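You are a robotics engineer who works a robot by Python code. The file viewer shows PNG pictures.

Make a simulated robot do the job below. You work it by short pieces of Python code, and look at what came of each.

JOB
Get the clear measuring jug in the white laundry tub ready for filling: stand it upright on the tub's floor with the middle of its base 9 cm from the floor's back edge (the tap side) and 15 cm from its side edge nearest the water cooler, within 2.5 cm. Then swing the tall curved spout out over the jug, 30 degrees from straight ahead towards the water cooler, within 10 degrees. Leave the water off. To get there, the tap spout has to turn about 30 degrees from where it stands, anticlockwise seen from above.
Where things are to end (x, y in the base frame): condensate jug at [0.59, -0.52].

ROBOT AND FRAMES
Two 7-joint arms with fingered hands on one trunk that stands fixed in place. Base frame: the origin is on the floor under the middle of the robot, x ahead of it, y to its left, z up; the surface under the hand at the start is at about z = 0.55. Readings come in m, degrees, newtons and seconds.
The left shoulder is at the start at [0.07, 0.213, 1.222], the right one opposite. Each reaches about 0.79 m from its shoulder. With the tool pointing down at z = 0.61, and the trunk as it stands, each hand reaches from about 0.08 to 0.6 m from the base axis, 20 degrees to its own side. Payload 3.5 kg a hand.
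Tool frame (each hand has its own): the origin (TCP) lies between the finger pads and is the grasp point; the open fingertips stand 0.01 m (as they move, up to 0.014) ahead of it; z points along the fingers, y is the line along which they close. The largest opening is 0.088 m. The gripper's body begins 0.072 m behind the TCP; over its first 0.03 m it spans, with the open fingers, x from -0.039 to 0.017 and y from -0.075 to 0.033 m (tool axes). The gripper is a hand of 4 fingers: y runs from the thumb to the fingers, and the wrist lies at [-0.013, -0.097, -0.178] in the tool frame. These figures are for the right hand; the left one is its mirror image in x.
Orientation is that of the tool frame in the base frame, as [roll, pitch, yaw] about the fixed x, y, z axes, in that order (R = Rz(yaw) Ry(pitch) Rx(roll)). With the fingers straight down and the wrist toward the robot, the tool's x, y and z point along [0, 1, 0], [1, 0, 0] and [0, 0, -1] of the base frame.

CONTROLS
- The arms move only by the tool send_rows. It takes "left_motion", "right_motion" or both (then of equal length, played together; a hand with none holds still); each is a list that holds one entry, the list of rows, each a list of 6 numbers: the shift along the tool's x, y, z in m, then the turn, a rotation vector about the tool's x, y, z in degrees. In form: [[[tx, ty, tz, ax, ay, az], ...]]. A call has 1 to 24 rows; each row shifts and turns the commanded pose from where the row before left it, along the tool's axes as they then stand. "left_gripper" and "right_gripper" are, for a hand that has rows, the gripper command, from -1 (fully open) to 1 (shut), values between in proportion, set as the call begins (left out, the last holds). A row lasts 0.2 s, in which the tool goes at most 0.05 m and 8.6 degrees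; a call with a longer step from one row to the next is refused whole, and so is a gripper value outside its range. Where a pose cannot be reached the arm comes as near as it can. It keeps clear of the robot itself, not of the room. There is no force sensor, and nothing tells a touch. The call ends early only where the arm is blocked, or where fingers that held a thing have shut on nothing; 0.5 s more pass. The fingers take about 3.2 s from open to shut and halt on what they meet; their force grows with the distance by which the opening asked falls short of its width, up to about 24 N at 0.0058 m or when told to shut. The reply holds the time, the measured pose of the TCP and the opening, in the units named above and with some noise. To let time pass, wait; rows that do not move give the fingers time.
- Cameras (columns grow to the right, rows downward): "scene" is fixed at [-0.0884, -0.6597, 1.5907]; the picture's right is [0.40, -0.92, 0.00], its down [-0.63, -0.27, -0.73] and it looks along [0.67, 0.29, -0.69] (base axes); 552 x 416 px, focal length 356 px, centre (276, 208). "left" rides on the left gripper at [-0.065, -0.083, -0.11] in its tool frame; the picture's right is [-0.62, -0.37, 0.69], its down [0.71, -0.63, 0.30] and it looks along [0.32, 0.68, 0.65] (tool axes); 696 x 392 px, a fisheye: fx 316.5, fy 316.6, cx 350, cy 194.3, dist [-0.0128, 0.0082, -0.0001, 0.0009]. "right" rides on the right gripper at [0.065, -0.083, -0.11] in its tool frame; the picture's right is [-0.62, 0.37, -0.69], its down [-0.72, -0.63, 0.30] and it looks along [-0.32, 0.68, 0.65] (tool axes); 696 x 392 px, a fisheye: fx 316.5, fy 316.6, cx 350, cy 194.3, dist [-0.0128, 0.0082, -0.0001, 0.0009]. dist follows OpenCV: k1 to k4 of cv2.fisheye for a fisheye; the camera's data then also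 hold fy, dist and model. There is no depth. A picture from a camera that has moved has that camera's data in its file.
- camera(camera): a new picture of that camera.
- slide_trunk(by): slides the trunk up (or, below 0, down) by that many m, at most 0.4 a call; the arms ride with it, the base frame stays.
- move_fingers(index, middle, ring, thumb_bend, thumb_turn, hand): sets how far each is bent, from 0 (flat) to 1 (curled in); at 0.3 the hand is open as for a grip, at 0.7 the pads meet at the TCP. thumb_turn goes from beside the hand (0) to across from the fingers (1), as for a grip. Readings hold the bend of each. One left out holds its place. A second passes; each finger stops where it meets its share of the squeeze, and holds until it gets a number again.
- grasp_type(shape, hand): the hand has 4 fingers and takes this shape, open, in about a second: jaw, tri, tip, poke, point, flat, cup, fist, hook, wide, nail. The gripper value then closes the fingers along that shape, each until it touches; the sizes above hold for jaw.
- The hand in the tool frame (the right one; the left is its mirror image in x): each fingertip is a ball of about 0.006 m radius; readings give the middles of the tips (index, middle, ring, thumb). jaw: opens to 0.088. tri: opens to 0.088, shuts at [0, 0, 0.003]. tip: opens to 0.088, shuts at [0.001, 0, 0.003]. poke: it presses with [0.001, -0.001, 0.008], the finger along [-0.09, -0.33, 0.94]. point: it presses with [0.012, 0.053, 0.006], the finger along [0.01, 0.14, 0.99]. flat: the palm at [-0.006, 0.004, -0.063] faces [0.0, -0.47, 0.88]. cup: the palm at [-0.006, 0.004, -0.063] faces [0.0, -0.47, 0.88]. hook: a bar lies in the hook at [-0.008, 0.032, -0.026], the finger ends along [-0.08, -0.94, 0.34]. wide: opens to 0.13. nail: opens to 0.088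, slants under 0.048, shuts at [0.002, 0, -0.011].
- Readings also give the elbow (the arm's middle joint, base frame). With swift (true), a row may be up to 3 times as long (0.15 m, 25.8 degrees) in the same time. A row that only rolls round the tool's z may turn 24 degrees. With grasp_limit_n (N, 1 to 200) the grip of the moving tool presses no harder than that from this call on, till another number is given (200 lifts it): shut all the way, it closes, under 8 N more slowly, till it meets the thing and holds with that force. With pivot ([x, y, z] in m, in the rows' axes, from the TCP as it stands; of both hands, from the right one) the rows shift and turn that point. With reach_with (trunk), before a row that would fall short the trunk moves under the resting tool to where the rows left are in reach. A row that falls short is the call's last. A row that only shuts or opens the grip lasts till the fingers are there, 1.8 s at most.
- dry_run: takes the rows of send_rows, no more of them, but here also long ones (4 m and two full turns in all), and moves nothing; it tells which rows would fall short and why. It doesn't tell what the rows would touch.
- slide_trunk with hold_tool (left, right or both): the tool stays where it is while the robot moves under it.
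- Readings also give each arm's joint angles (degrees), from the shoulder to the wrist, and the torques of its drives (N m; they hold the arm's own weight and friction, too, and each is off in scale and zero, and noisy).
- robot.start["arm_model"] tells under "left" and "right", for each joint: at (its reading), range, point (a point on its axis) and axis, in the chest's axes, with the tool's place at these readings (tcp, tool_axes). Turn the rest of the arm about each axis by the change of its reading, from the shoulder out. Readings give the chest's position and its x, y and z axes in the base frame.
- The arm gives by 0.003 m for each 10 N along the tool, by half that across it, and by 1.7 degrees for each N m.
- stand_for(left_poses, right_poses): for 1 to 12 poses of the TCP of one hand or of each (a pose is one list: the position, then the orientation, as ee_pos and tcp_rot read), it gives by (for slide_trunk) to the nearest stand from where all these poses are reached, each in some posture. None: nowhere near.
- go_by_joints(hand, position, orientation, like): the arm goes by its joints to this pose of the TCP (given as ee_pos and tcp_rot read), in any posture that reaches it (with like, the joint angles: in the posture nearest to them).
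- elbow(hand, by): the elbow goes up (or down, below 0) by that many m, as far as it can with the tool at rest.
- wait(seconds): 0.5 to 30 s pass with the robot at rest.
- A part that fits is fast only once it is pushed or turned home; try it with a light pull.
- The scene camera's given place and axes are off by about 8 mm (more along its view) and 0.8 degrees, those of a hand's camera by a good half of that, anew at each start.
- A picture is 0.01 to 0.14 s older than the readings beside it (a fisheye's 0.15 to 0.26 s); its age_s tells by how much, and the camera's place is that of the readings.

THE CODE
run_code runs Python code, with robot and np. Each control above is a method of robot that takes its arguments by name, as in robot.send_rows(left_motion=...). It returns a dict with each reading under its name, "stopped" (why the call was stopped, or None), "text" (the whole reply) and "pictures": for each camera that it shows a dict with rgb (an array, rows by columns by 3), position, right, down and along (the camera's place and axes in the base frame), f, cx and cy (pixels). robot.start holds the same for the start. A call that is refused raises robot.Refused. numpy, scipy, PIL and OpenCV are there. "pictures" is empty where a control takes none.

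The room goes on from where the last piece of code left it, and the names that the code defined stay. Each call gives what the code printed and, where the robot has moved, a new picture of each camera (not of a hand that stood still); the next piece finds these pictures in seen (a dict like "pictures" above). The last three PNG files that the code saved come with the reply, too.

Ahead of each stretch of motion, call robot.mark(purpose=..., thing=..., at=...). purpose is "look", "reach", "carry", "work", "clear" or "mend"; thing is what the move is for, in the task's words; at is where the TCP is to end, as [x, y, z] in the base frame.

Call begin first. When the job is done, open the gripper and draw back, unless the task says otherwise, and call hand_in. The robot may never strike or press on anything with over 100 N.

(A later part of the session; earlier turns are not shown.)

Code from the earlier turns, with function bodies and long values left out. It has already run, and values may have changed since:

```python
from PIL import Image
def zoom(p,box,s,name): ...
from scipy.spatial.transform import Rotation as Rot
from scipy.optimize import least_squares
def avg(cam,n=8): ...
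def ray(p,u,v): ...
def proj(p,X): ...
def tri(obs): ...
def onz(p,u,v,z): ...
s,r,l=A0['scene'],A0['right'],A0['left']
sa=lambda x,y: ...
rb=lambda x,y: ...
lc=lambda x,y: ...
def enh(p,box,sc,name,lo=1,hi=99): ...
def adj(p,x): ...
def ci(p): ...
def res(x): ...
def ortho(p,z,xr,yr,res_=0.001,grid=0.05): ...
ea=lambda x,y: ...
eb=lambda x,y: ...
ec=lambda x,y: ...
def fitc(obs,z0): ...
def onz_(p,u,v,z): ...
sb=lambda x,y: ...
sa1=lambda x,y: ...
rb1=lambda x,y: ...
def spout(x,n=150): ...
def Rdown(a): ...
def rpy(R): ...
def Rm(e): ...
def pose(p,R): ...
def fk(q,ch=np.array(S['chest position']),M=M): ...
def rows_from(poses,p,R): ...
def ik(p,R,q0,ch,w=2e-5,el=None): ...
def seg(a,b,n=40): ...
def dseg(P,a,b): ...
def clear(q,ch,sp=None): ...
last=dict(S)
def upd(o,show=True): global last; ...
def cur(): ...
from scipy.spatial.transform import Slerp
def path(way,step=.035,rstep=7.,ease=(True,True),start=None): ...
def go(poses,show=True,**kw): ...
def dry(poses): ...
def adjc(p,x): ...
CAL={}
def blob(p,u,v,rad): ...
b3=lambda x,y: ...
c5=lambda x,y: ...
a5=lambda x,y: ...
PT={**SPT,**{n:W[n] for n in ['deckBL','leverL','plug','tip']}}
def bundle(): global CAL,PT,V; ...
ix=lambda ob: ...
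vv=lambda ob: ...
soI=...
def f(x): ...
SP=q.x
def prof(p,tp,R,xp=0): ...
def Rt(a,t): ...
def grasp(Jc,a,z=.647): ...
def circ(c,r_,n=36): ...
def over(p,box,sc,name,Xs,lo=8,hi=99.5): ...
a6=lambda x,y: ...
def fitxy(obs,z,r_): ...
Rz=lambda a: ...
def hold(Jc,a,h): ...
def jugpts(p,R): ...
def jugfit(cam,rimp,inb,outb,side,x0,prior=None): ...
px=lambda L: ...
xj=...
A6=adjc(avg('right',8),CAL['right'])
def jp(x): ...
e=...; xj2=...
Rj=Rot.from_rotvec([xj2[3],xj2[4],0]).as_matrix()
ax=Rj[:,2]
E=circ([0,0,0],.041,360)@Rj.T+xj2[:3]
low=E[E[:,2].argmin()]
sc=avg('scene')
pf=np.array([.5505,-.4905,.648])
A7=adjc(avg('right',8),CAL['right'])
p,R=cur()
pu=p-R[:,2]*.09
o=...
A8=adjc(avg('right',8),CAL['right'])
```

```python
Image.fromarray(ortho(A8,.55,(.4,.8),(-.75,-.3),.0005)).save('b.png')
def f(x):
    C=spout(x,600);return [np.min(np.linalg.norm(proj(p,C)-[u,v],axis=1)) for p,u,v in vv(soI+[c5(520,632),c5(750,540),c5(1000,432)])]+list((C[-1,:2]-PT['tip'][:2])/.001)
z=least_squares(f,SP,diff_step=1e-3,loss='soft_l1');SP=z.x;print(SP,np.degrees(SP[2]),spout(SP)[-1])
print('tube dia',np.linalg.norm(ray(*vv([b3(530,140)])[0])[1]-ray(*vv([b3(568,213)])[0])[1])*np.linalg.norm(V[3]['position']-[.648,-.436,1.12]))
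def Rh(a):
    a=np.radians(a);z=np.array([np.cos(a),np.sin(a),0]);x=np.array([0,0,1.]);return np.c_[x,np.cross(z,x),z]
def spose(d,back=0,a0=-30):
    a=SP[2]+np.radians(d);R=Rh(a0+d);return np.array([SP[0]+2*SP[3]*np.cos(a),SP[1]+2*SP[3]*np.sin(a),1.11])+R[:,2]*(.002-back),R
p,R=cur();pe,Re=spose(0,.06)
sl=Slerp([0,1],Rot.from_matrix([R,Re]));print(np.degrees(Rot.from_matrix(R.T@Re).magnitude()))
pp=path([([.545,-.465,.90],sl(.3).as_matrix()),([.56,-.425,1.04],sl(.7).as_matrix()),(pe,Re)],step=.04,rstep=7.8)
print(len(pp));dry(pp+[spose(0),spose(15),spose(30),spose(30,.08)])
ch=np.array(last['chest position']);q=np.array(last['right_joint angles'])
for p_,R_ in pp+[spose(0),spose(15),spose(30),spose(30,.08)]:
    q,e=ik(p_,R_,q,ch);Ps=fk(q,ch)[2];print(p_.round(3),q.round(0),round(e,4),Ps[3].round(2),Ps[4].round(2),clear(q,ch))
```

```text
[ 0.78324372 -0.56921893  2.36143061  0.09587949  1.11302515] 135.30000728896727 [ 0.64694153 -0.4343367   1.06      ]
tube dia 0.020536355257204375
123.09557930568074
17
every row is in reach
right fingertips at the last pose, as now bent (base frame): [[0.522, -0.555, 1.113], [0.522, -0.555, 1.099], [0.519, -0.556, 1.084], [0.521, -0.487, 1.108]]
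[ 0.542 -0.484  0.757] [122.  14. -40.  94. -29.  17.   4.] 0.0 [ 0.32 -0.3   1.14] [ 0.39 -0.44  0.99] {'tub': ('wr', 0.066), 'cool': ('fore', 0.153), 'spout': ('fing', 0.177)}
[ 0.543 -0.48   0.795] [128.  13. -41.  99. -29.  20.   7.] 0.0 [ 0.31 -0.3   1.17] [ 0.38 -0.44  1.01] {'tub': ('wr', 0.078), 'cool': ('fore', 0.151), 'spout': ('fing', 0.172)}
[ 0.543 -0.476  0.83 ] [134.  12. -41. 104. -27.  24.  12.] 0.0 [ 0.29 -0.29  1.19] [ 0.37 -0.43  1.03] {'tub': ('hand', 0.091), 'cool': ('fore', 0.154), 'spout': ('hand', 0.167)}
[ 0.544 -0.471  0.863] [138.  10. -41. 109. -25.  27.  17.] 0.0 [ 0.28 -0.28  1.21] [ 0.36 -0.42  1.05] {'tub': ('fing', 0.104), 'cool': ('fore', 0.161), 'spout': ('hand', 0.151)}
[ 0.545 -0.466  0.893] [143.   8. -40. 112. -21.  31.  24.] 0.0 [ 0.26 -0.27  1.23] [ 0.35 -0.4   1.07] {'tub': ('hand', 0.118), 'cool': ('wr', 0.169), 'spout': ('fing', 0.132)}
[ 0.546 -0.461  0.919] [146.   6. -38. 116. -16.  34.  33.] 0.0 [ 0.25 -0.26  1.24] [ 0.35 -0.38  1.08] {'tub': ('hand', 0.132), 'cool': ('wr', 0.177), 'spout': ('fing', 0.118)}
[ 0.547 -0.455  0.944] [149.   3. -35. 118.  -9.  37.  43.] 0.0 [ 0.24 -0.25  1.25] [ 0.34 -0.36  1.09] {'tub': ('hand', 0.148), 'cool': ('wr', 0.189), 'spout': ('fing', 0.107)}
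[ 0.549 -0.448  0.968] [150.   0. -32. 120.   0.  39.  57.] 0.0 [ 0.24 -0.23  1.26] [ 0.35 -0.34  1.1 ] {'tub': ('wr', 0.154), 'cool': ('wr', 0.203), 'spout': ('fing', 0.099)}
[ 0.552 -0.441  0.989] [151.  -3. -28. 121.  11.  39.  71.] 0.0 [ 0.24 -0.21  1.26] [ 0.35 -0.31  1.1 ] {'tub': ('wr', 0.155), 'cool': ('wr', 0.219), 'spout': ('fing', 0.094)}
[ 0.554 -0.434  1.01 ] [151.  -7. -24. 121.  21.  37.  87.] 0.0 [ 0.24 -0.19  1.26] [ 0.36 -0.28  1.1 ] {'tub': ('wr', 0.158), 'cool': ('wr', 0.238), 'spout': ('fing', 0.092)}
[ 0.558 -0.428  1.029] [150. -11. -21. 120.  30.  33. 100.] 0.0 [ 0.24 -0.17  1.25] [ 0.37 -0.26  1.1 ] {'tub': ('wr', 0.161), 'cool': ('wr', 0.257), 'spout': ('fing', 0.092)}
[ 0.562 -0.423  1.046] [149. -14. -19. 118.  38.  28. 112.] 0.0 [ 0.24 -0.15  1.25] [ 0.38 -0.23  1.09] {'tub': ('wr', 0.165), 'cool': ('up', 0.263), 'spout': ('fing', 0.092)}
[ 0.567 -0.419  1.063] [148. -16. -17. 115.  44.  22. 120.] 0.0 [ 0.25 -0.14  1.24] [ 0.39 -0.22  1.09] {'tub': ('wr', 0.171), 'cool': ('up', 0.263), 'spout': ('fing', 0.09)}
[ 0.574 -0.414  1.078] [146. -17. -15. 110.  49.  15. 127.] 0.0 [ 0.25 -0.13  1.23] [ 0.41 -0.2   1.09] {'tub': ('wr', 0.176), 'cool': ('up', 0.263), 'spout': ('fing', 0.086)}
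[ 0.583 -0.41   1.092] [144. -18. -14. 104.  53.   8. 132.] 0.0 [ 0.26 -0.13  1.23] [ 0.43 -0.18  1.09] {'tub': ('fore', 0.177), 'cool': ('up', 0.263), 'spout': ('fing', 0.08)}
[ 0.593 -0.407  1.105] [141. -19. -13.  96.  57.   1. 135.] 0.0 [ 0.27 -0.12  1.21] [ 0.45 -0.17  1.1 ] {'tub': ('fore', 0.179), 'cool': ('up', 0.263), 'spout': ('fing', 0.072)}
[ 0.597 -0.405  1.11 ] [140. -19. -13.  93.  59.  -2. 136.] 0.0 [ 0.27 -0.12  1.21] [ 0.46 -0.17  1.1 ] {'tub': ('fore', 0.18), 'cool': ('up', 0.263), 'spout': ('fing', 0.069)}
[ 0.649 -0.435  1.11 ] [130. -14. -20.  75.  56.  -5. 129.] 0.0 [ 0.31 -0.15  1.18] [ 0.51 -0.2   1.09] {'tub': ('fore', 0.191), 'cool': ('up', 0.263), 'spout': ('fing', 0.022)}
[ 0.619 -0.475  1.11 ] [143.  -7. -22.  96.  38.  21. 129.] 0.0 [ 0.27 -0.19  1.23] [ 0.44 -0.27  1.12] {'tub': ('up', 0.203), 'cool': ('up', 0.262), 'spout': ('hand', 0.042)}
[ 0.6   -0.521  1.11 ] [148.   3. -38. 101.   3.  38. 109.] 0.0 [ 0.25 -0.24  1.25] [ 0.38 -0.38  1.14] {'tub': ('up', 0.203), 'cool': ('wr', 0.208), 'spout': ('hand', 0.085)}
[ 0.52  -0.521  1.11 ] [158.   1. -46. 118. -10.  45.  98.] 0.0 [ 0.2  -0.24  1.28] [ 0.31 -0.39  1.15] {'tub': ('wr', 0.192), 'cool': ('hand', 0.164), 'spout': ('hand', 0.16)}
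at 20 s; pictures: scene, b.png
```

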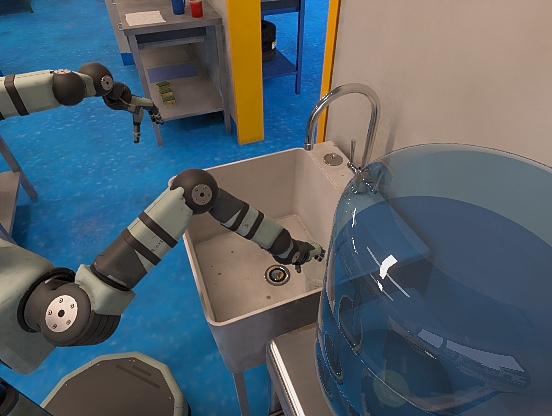

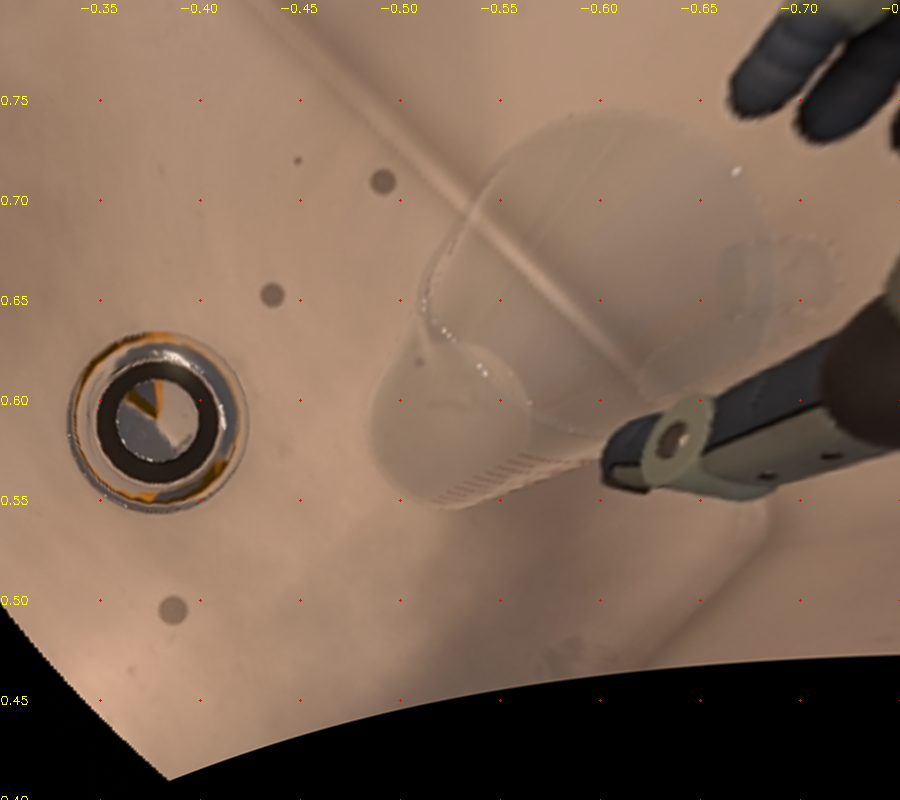

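```python
a0=-16
p,R=cur();pe,Re=spose(0,.05,a0)
sl=Slerp([0,1],Rot.from_matrix([R,Re]))
pp=path([([.545,-.465,.90],sl(.3).as_matrix()),([.56,-.43,1.045],sl(.7).as_matrix()),(pe,Re)],step=.04,rstep=7.8)
dry(pp+[spose(0,0,a0),spose(15,0,a0),spose(30,0,a0),spose(30,.08,a0)])
q=np.array(last['right_joint angles']);mins=[]
for p_,R_ in pp+[spose(0,0,a0),spose(15,0,a0),spose(30,0,a0),spose(30,.08,a0)]:
    q,e=ik(p_,R_,q,ch);Ps=fk(q,ch)[2];c=clear(q,ch);mins.append([c['tub'][1],c['cool'][1],Ps[4][1],e])
mins=np.array(mins);print(mins.min(0),mins.max(0))
assert mins[:,:2].min()>.05
robot.mark(purpose='reach',thing='tall curved spout',at=[float(v) for v in spose(0,0,a0)[0]])
o=go(pp)
A9=adjc(avg('right',8),CAL['right'])
over(A9,(200,0,560,392),3,'a.png',spout(SP,20),0,100)
```

```text
every row is in reach
right fingertips at the last pose, as now bent (base frame): [[0.532, -0.573, 1.113], [0.532, -0.573, 1.099], [0.53, -0.574, 1.085], [0.515, -0.507, 1.108]]
[ 6.60000000e-02  8.60000000e-02 -4.80794353e-01  5.65683164e-07] [ 2.03000000e-01  2.63000000e-01 -2.14738566e-01  1.97145117e-05]
{'stopped': None, 'time': 23.6, 'right_ee_pos': [0.6003, -0.4226, 1.108], 'right_tcp_rot': [-118.8, -89.8, -77.4], 'right_opening': 0.0531, 'right_bend': [0.45, 0.45, 0.45, 0.47, 0.99], 'right_fingertips': [[0.0056, 0.0326, 0.0031], [-0.0085, 0.0335, 0.0025], [-0.023, 0.034, -0.0006], [0.0002, -0.0349, 0.0028]], 'right_joint angles': [147.5, -11.4, -13.2, 103.6, 48.5, 18.3, 133.8], 'right_joint torques': [11.61, 0.18, -3.02, -5.31, 0.93, 0.5, -0.11], 'right_elbow': [0.2492, -0.1598, 1.2402], 'chest position': [0.003, -0.0013, 1.0111]}
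at 24 s; pictures: scene, right, a.png
```

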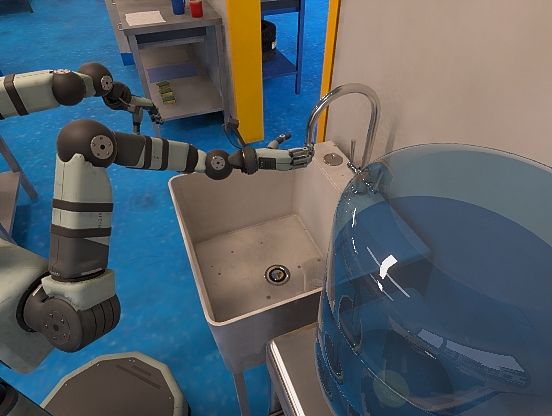

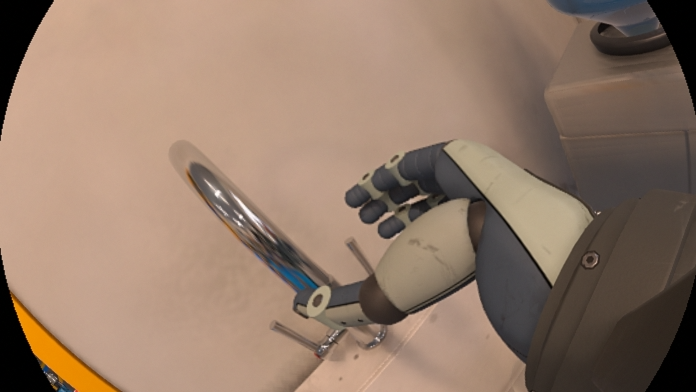

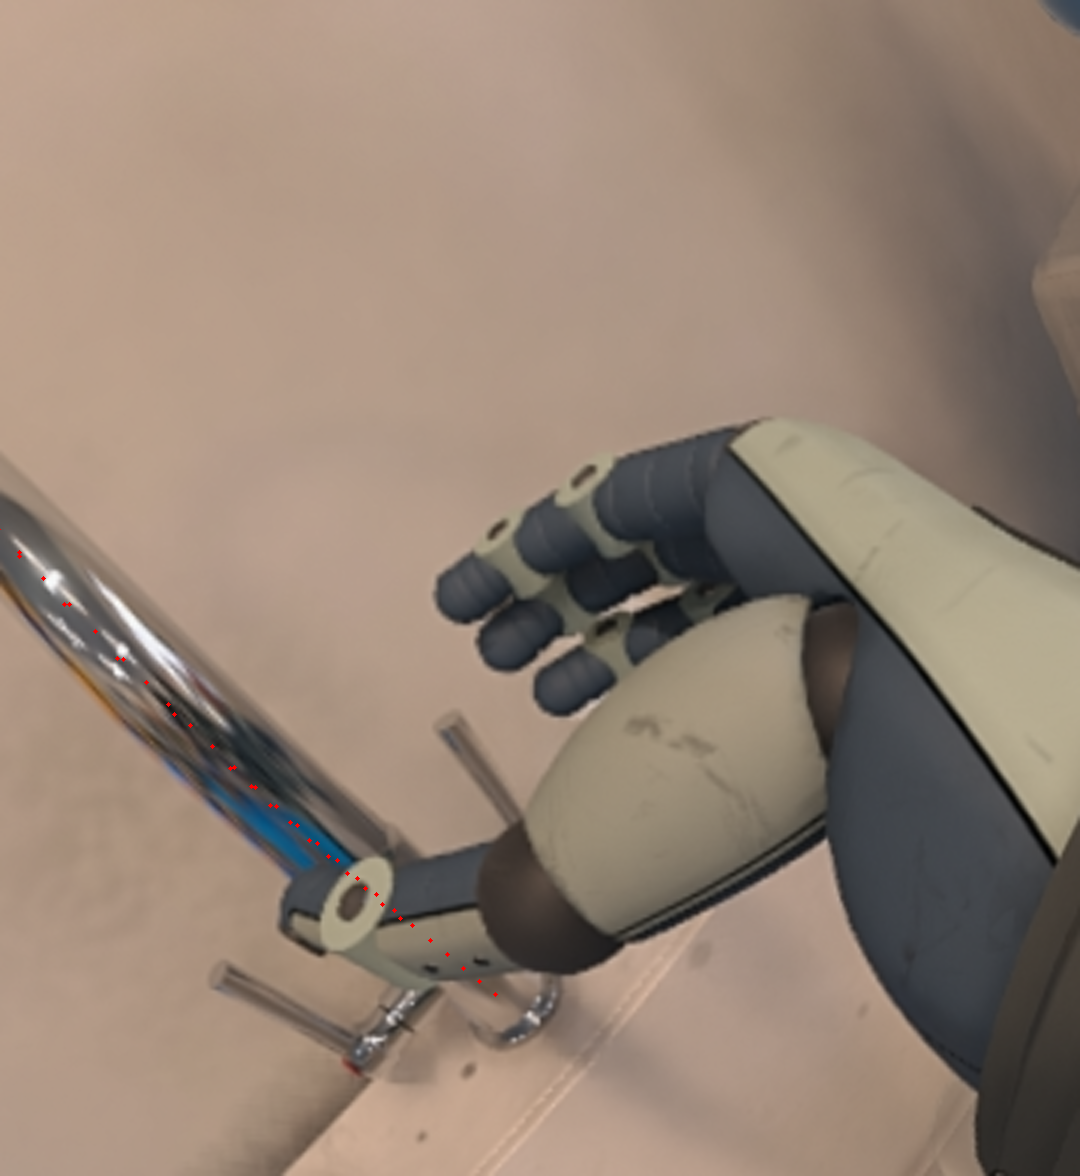

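```python
ps,Rs=spose(0,0,a0)
robot.mark(purpose='reach',thing='tall curved spout',at=[float(v) for v in ps])
o=go(path([(ps,Rs)],step=.025));print(ps)
if o['stopped'] is None and np.linalg.norm(cur()[0]-ps)<.005:
    o=upd(robot.send_rows(right_motion=[[[0]*6]],right_gripper=1.0,grasp_limit_n=15))
```

```text
{'stopped': None, 'time': 24.9, 'right_ee_pos': [0.6498, -0.4358, 1.1107], 'right_tcp_rot': [-163.7, -89.8, -32.6], 'right_opening': 0.0531, 'right_bend': [0.45, 0.45, 0.45, 0.47, 0.99], 'right_fingertips': [[0.0056, 0.0326, 0.0031], [-0.0085, 0.0335, 0.0025], [-0.023, 0.034, -0.0006], [0.0002, -0.0349, 0.0028]], 'right_joint angles': [140.2, -8.4, -15.1, 89.0, 46.2, 14.5, 127.4], 'right_joint torques': [12.4, -0.02, -2.6, -5.41, 1.04, 0.7, -0.04], 'right_elbow': [0.2784, -0.1778, 1.219], 'chest position': [0.0032, -0.0014, 1.0111]}
[ 0.64886405 -0.43488798  1.11      ]
{'stopped': None, 'time': 27.2, 'right_ee_pos': [0.6516, -0.4376, 1.109], 'right_tcp_rot': [-106.5, -89.8, -89.6], 'right_opening': 0.0166, 'right_bend': [0.65, 0.65, 0.63, 0.61, 1.0], 'right_fingertips': [[0.0045, 0.0123, 0.0031], [-0.0084, 0.0119, 0.0031], [-0.0232, 0.0131, -0.0003], [0.0016, -0.0139, 0.0026]], 'right_joint angles': [140.1, -8.3, -15.1, 88.9, 46.2, 14.6, 127.4], 'right_joint torques': [12.71, -0.1, -2.83, -5.05, 1.1, 0.62, -0.01], 'right_elbow': [0.2767, -0.1781, 1.2205], 'chest position': [0.0037, -0.0005, 1.0113]}
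at 27 s; pictures: scene, right
```

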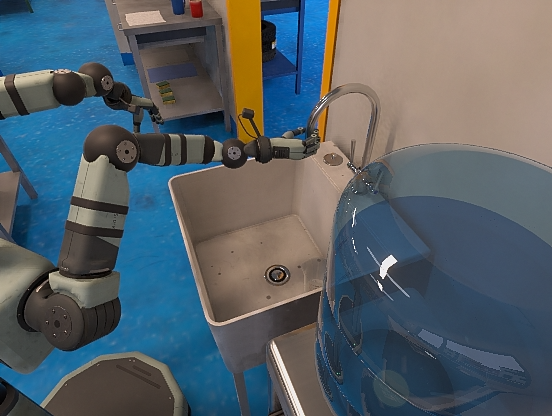

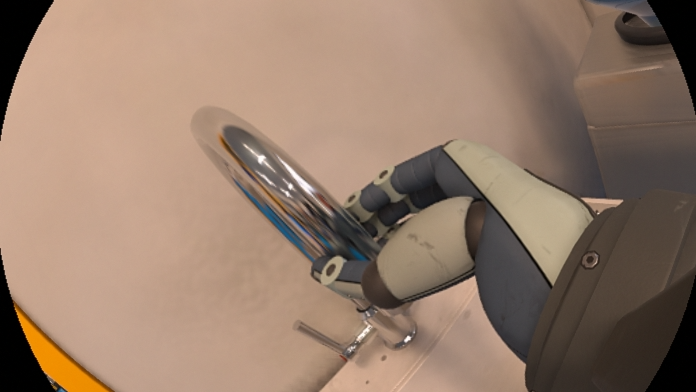

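```python
p,R=cur();B=np.array([SP[0],SP[1],p[2]])
w=np.array([.4,.8,1,1,1,1,1,1,1,.8,.4]);an=np.cumsum(w)/w.sum()*30.5
pp=[(B+Rz(a)@(p-B),Rz(a)@R) for a in an]
robot.mark(purpose='work',thing='tall curved spout',at=[float(v) for v in pp[-1][0]])
o=go(pp);print(pp[-1][0])
SP2=SP.copy();SP2[2]=np.radians(165)
A10=adjc(avg('right',4),CAL['right']);sc=adjc(avg('scene',4),CAL['scene'])
over(A10,(150,50,510,392),3,'a.png',spout(SP2,20),0,100)
over(sc,(270,60,410,210),7,'b.png',spout(SP2,20),0,100)
```

```text
{'stopped': None, 'time': 29.8, 'right_ee_pos': [0.6028, -0.5213, 1.1094], 'right_tcp_rot': [5.9, -89.8, -171.4], 'right_opening': 0.015, 'right_bend': [0.66, 0.66, 0.64, 0.62, 1.0], 'right_fingertips': [[0.0061, 0.0108, 0.003], [-0.0089, 0.0105, 0.0016], [-0.0232, 0.0131, -0.0003], [0.0004, -0.0134, 0.0013]], 'right_joint angles': [152.1, 14.0, -43.5, 97.2, -27.7, 37.6, 82.9], 'right_joint torques': [10.45, -6.02, -2.06, -6.32, -0.19, 1.16, 0.0], 'right_elbow': [0.2174, -0.3038, 1.2507], 'chest position': [0.0045, -0.002, 1.0117]}
[ 0.60301399 -0.52262646  1.109     ]
at 30 s; pictures: scene, right, a.png, b.png
```

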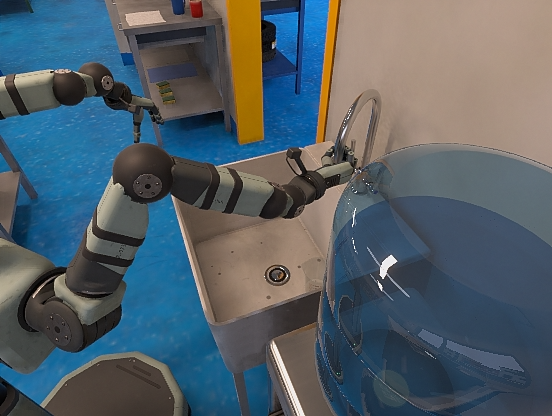

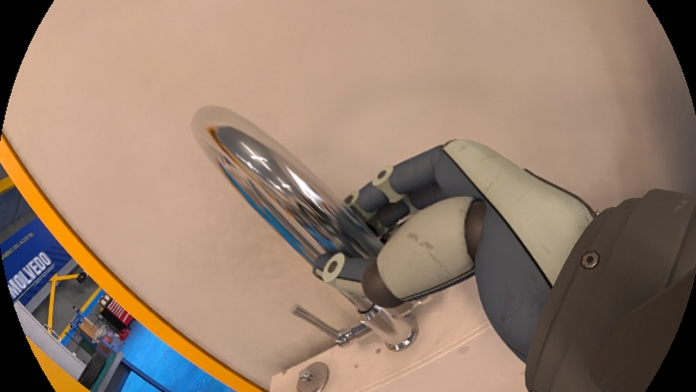

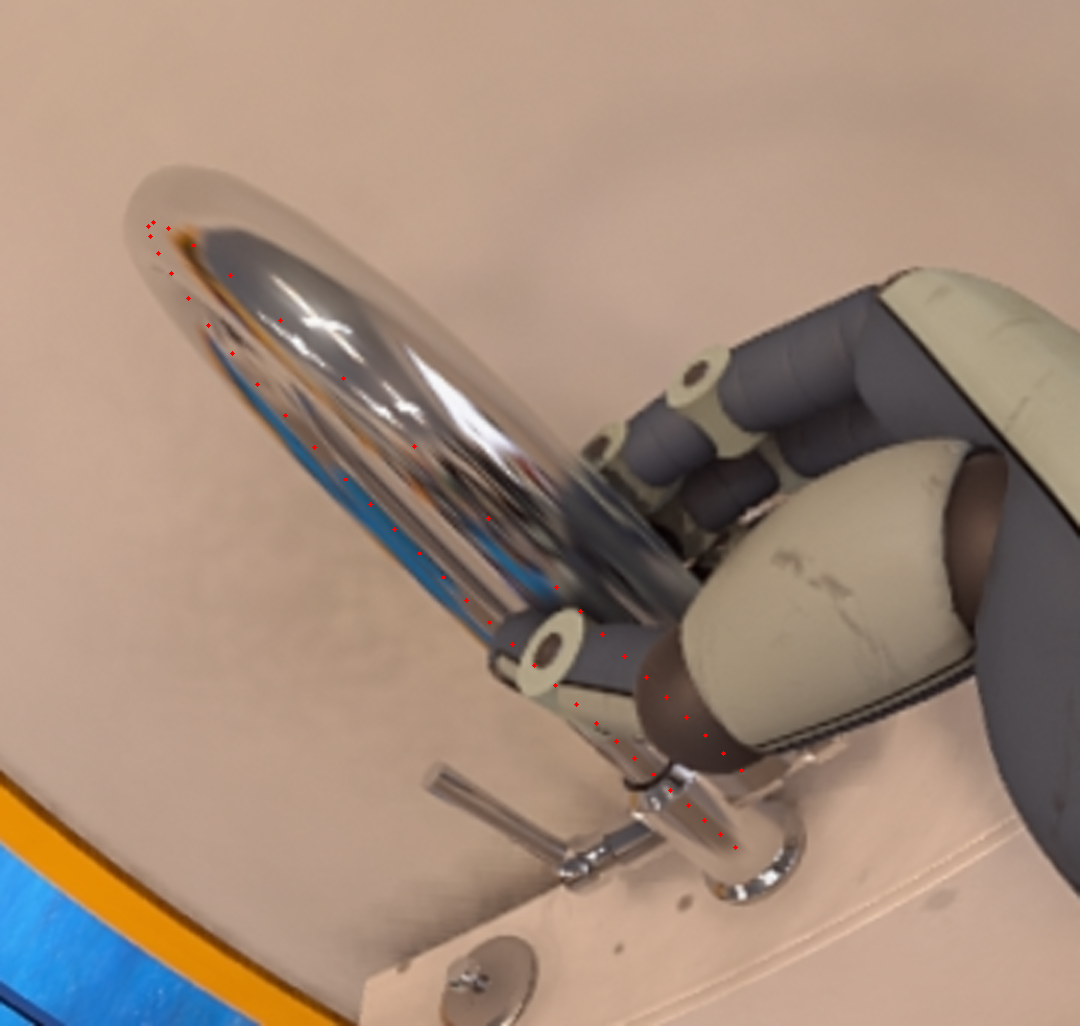

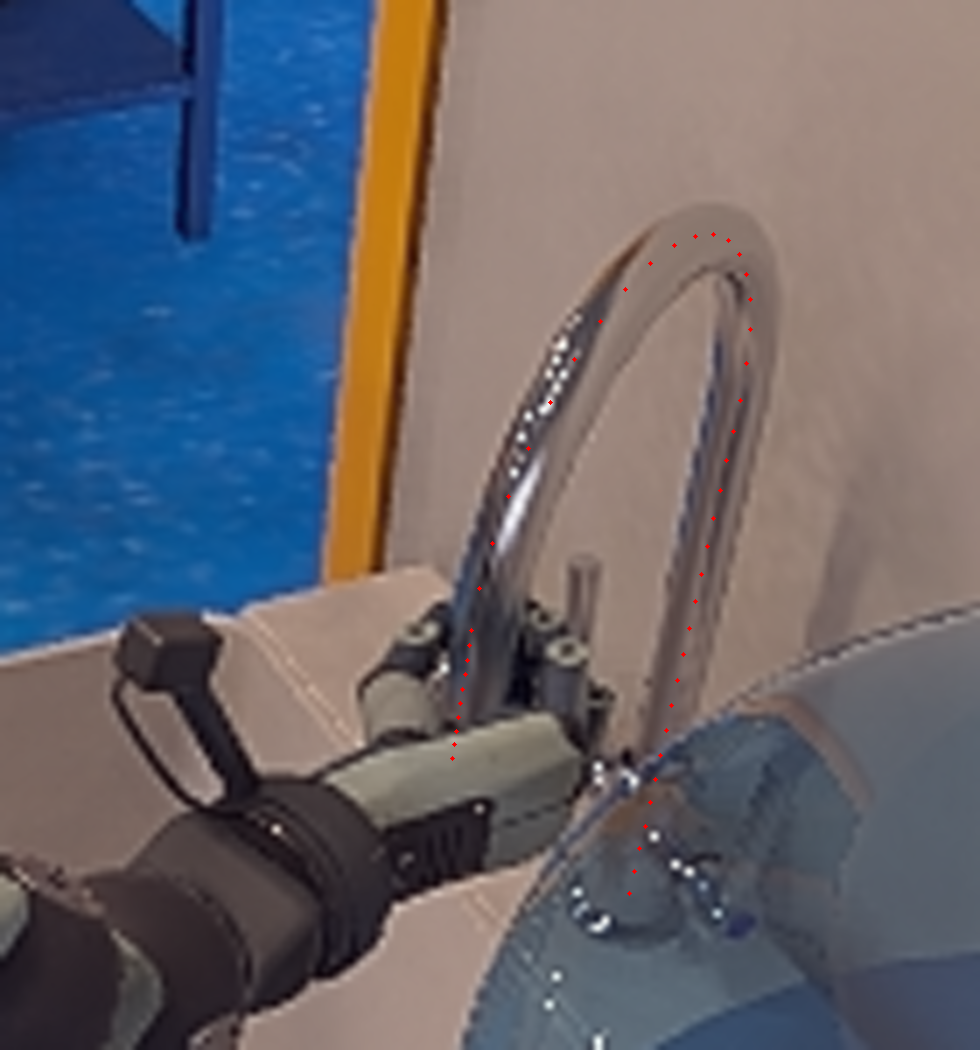

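```python
p,R=cur()
pp=path([(p-R[:,2]*.05,R),([.485,-.495,1.11],Rh(2))],step=.03)
q=np.array(last['right_joint angles'])
for p_,R_ in pp:
    q,e=ik(p_,R_,q,ch);c=clear(q,ch);print(p_.round(3),q.round(0),round(e,4),c);assert c['cool'][1]>.06 and e<.001
robot.mark(purpose='clear',thing='tall curved spout',at=[.485,-.495,1.11])
o=upd(robot.send_rows(right_motion=[[[0]*6]],right_gripper=-0.35))
if o['right_opening']>.05: o=go(pp)
A11=adjc(avg('right',6),CAL['right']);sc=adjc(avg('scene',8),CAL['scene'])
over(sc,(250,70,410,320),5,'a.png',np.vstack([spout(SP2,12),jp(np.array([.587,-.522,.55,0,0]))[::2]]),0,100)
over(A11,(100,100,600,392),2.4,'b.png',spout(SP2,12),0,100)
Image.fromarray(np.hstack([enh(s,(300,130,400,210),6,None,0,100),enh(sc,(300,130,400,210),6,None,0,100)])).save('c.png')
```

```text
[ 0.59  -0.527  1.109] [152.  15. -45.  98. -31.  38.  81.] 0.0 {'tub': ('wr', 0.19), 'cool': ('fore', 0.128), 'spout': ('hand', 0.11)}
[ 0.564 -0.533  1.109] [155.  16. -49. 101. -36.  38.  76.] 0.0 {'tub': ('wr', 0.185), 'cool': ('fore', 0.108), 'spout': ('hand', 0.135)}
[ 0.54  -0.532  1.109] [158.  14. -52. 108. -37.  40.  75.] 0.0 {'tub': ('wr', 0.184), 'cool': ('fore', 0.111), 'spout': ('hand', 0.154)}
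[ 0.516 -0.522  1.109] [161.   9. -52. 115. -32.  44.  77.] 0.0 {'tub': ('wr', 0.184), 'cool': ('fore', 0.132), 'spout': ('hand', 0.169)}
[ 0.494 -0.504  1.11 ] [163.   3. -50. 124. -23.  47.  84.] 0.0 {'tub': ('wr', 0.187), 'cool': ('hand', 0.153), 'spout': ('hand', 0.183)}
[ 0.485 -0.495  1.11 ] [164.  -1. -49. 127. -19.  48.  88.] 0.0 {'tub': ('wr', 0.188), 'cool': ('wr', 0.159), 'spout': ('fing', 0.187)}
{'stopped': None, 'time': 32.0, 'right_ee_pos': [0.6011, -0.5218, 1.1094], 'right_tcp_rot': [9.3, -89.8, -174.7], 'right_opening': 0.0881, 'right_bend': [0.31, 0.3, 0.3, 0.34, 0.98], 'right_fingertips': [[0.0043, 0.0489, 0.0027], [-0.0097, 0.0493, 0.0038], [-0.023, 0.0513, 0.0005], [-0.0001, -0.0504, 0.0014]], 'right_joint angles': [152.1, 14.0, -43.6, 97.2, -27.8, 37.5, 82.8], 'right_joint torques': [9.52, -6.55, -1.28, -5.83, -0.19, 0.76, -0.07], 'right_elbow': [0.2174, -0.3038, 1.2507], 'chest position': [0.0027, -0.0021, 1.011]}
{'stopped': None, 'time': 33.7, 'right_ee_pos': [0.4844, -0.4949, 1.1113], 'right_tcp_rot': [161.1, -89.7, 20.7], 'right_opening': 0.0881, 'right_bend': [0.31, 0.3, 0.3, 0.34, 0.98], 'right_fingertips': [[0.0043, 0.0489, 0.0027], [-0.0097, 0.0493, 0.0038], [-0.023, 0.0513, 0.0005], [-0.0001, -0.0504, 0.0014]], 'right_joint angles': [155.7, -8.5, -57.4, 127.2, -26.6, 49.1, 95.1], 'right_joint torques': [7.63, -2.63, -2.82, -5.46, 0.05, 0.65, -0.13], 'right_elbow': [0.2058, -0.1933, 1.2775], 'chest position': [0.0023, -0.0017, 1.0105]}
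at 34 s; pictures: scene, right, a.png, b.png, c.png
```

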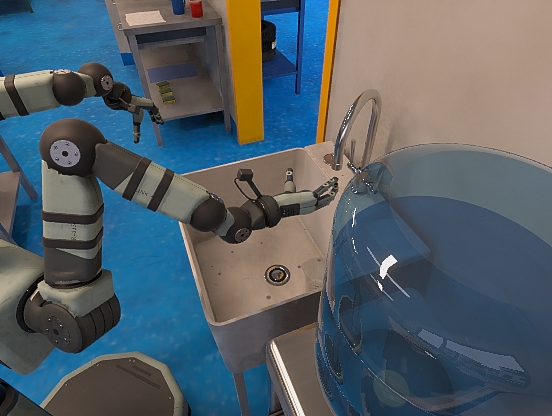

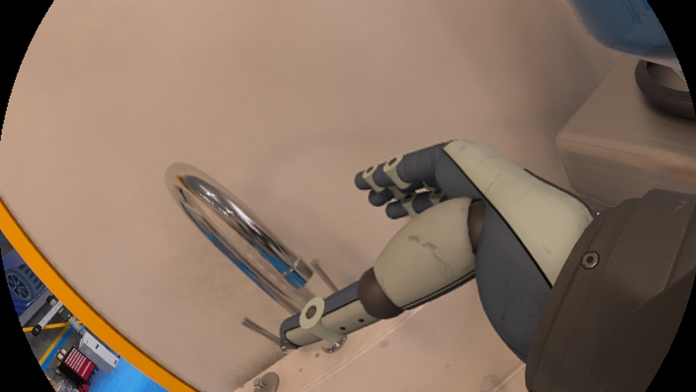

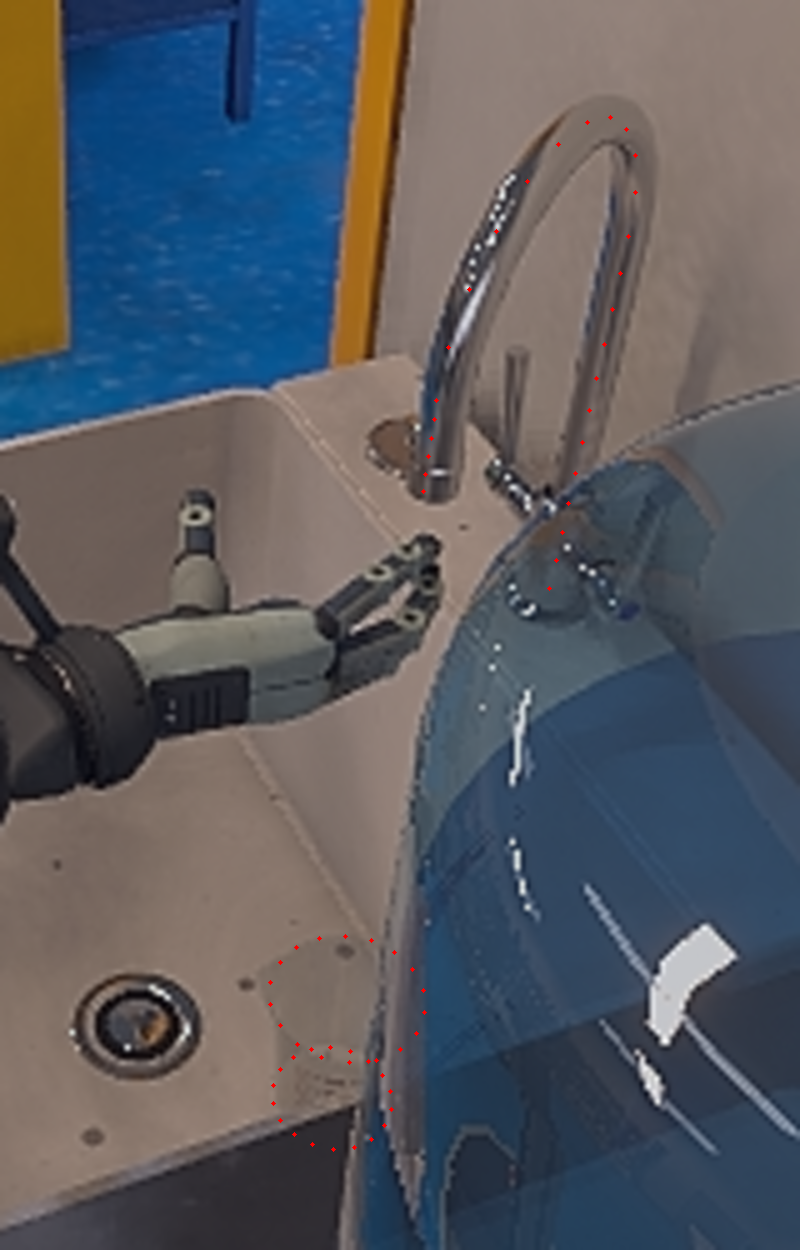

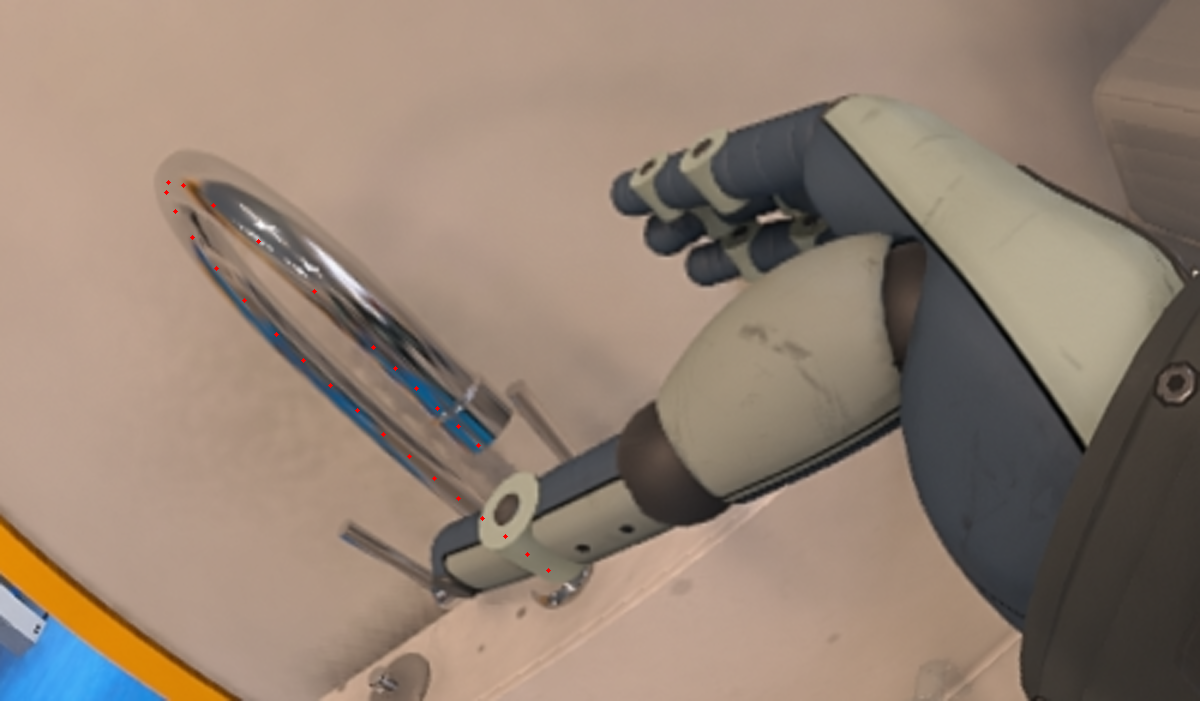

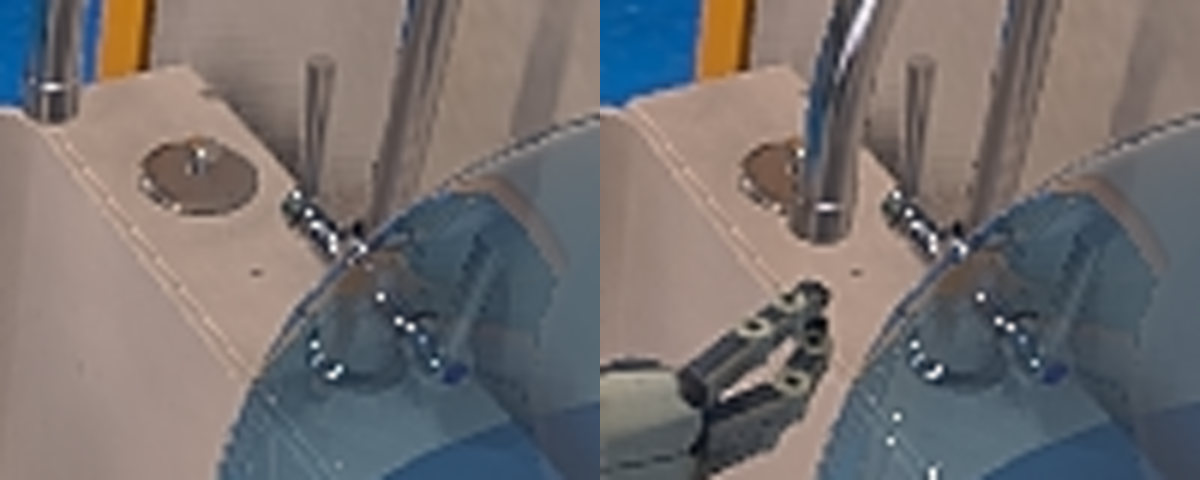

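Request:
hand_in()

```text
Handed in.
```

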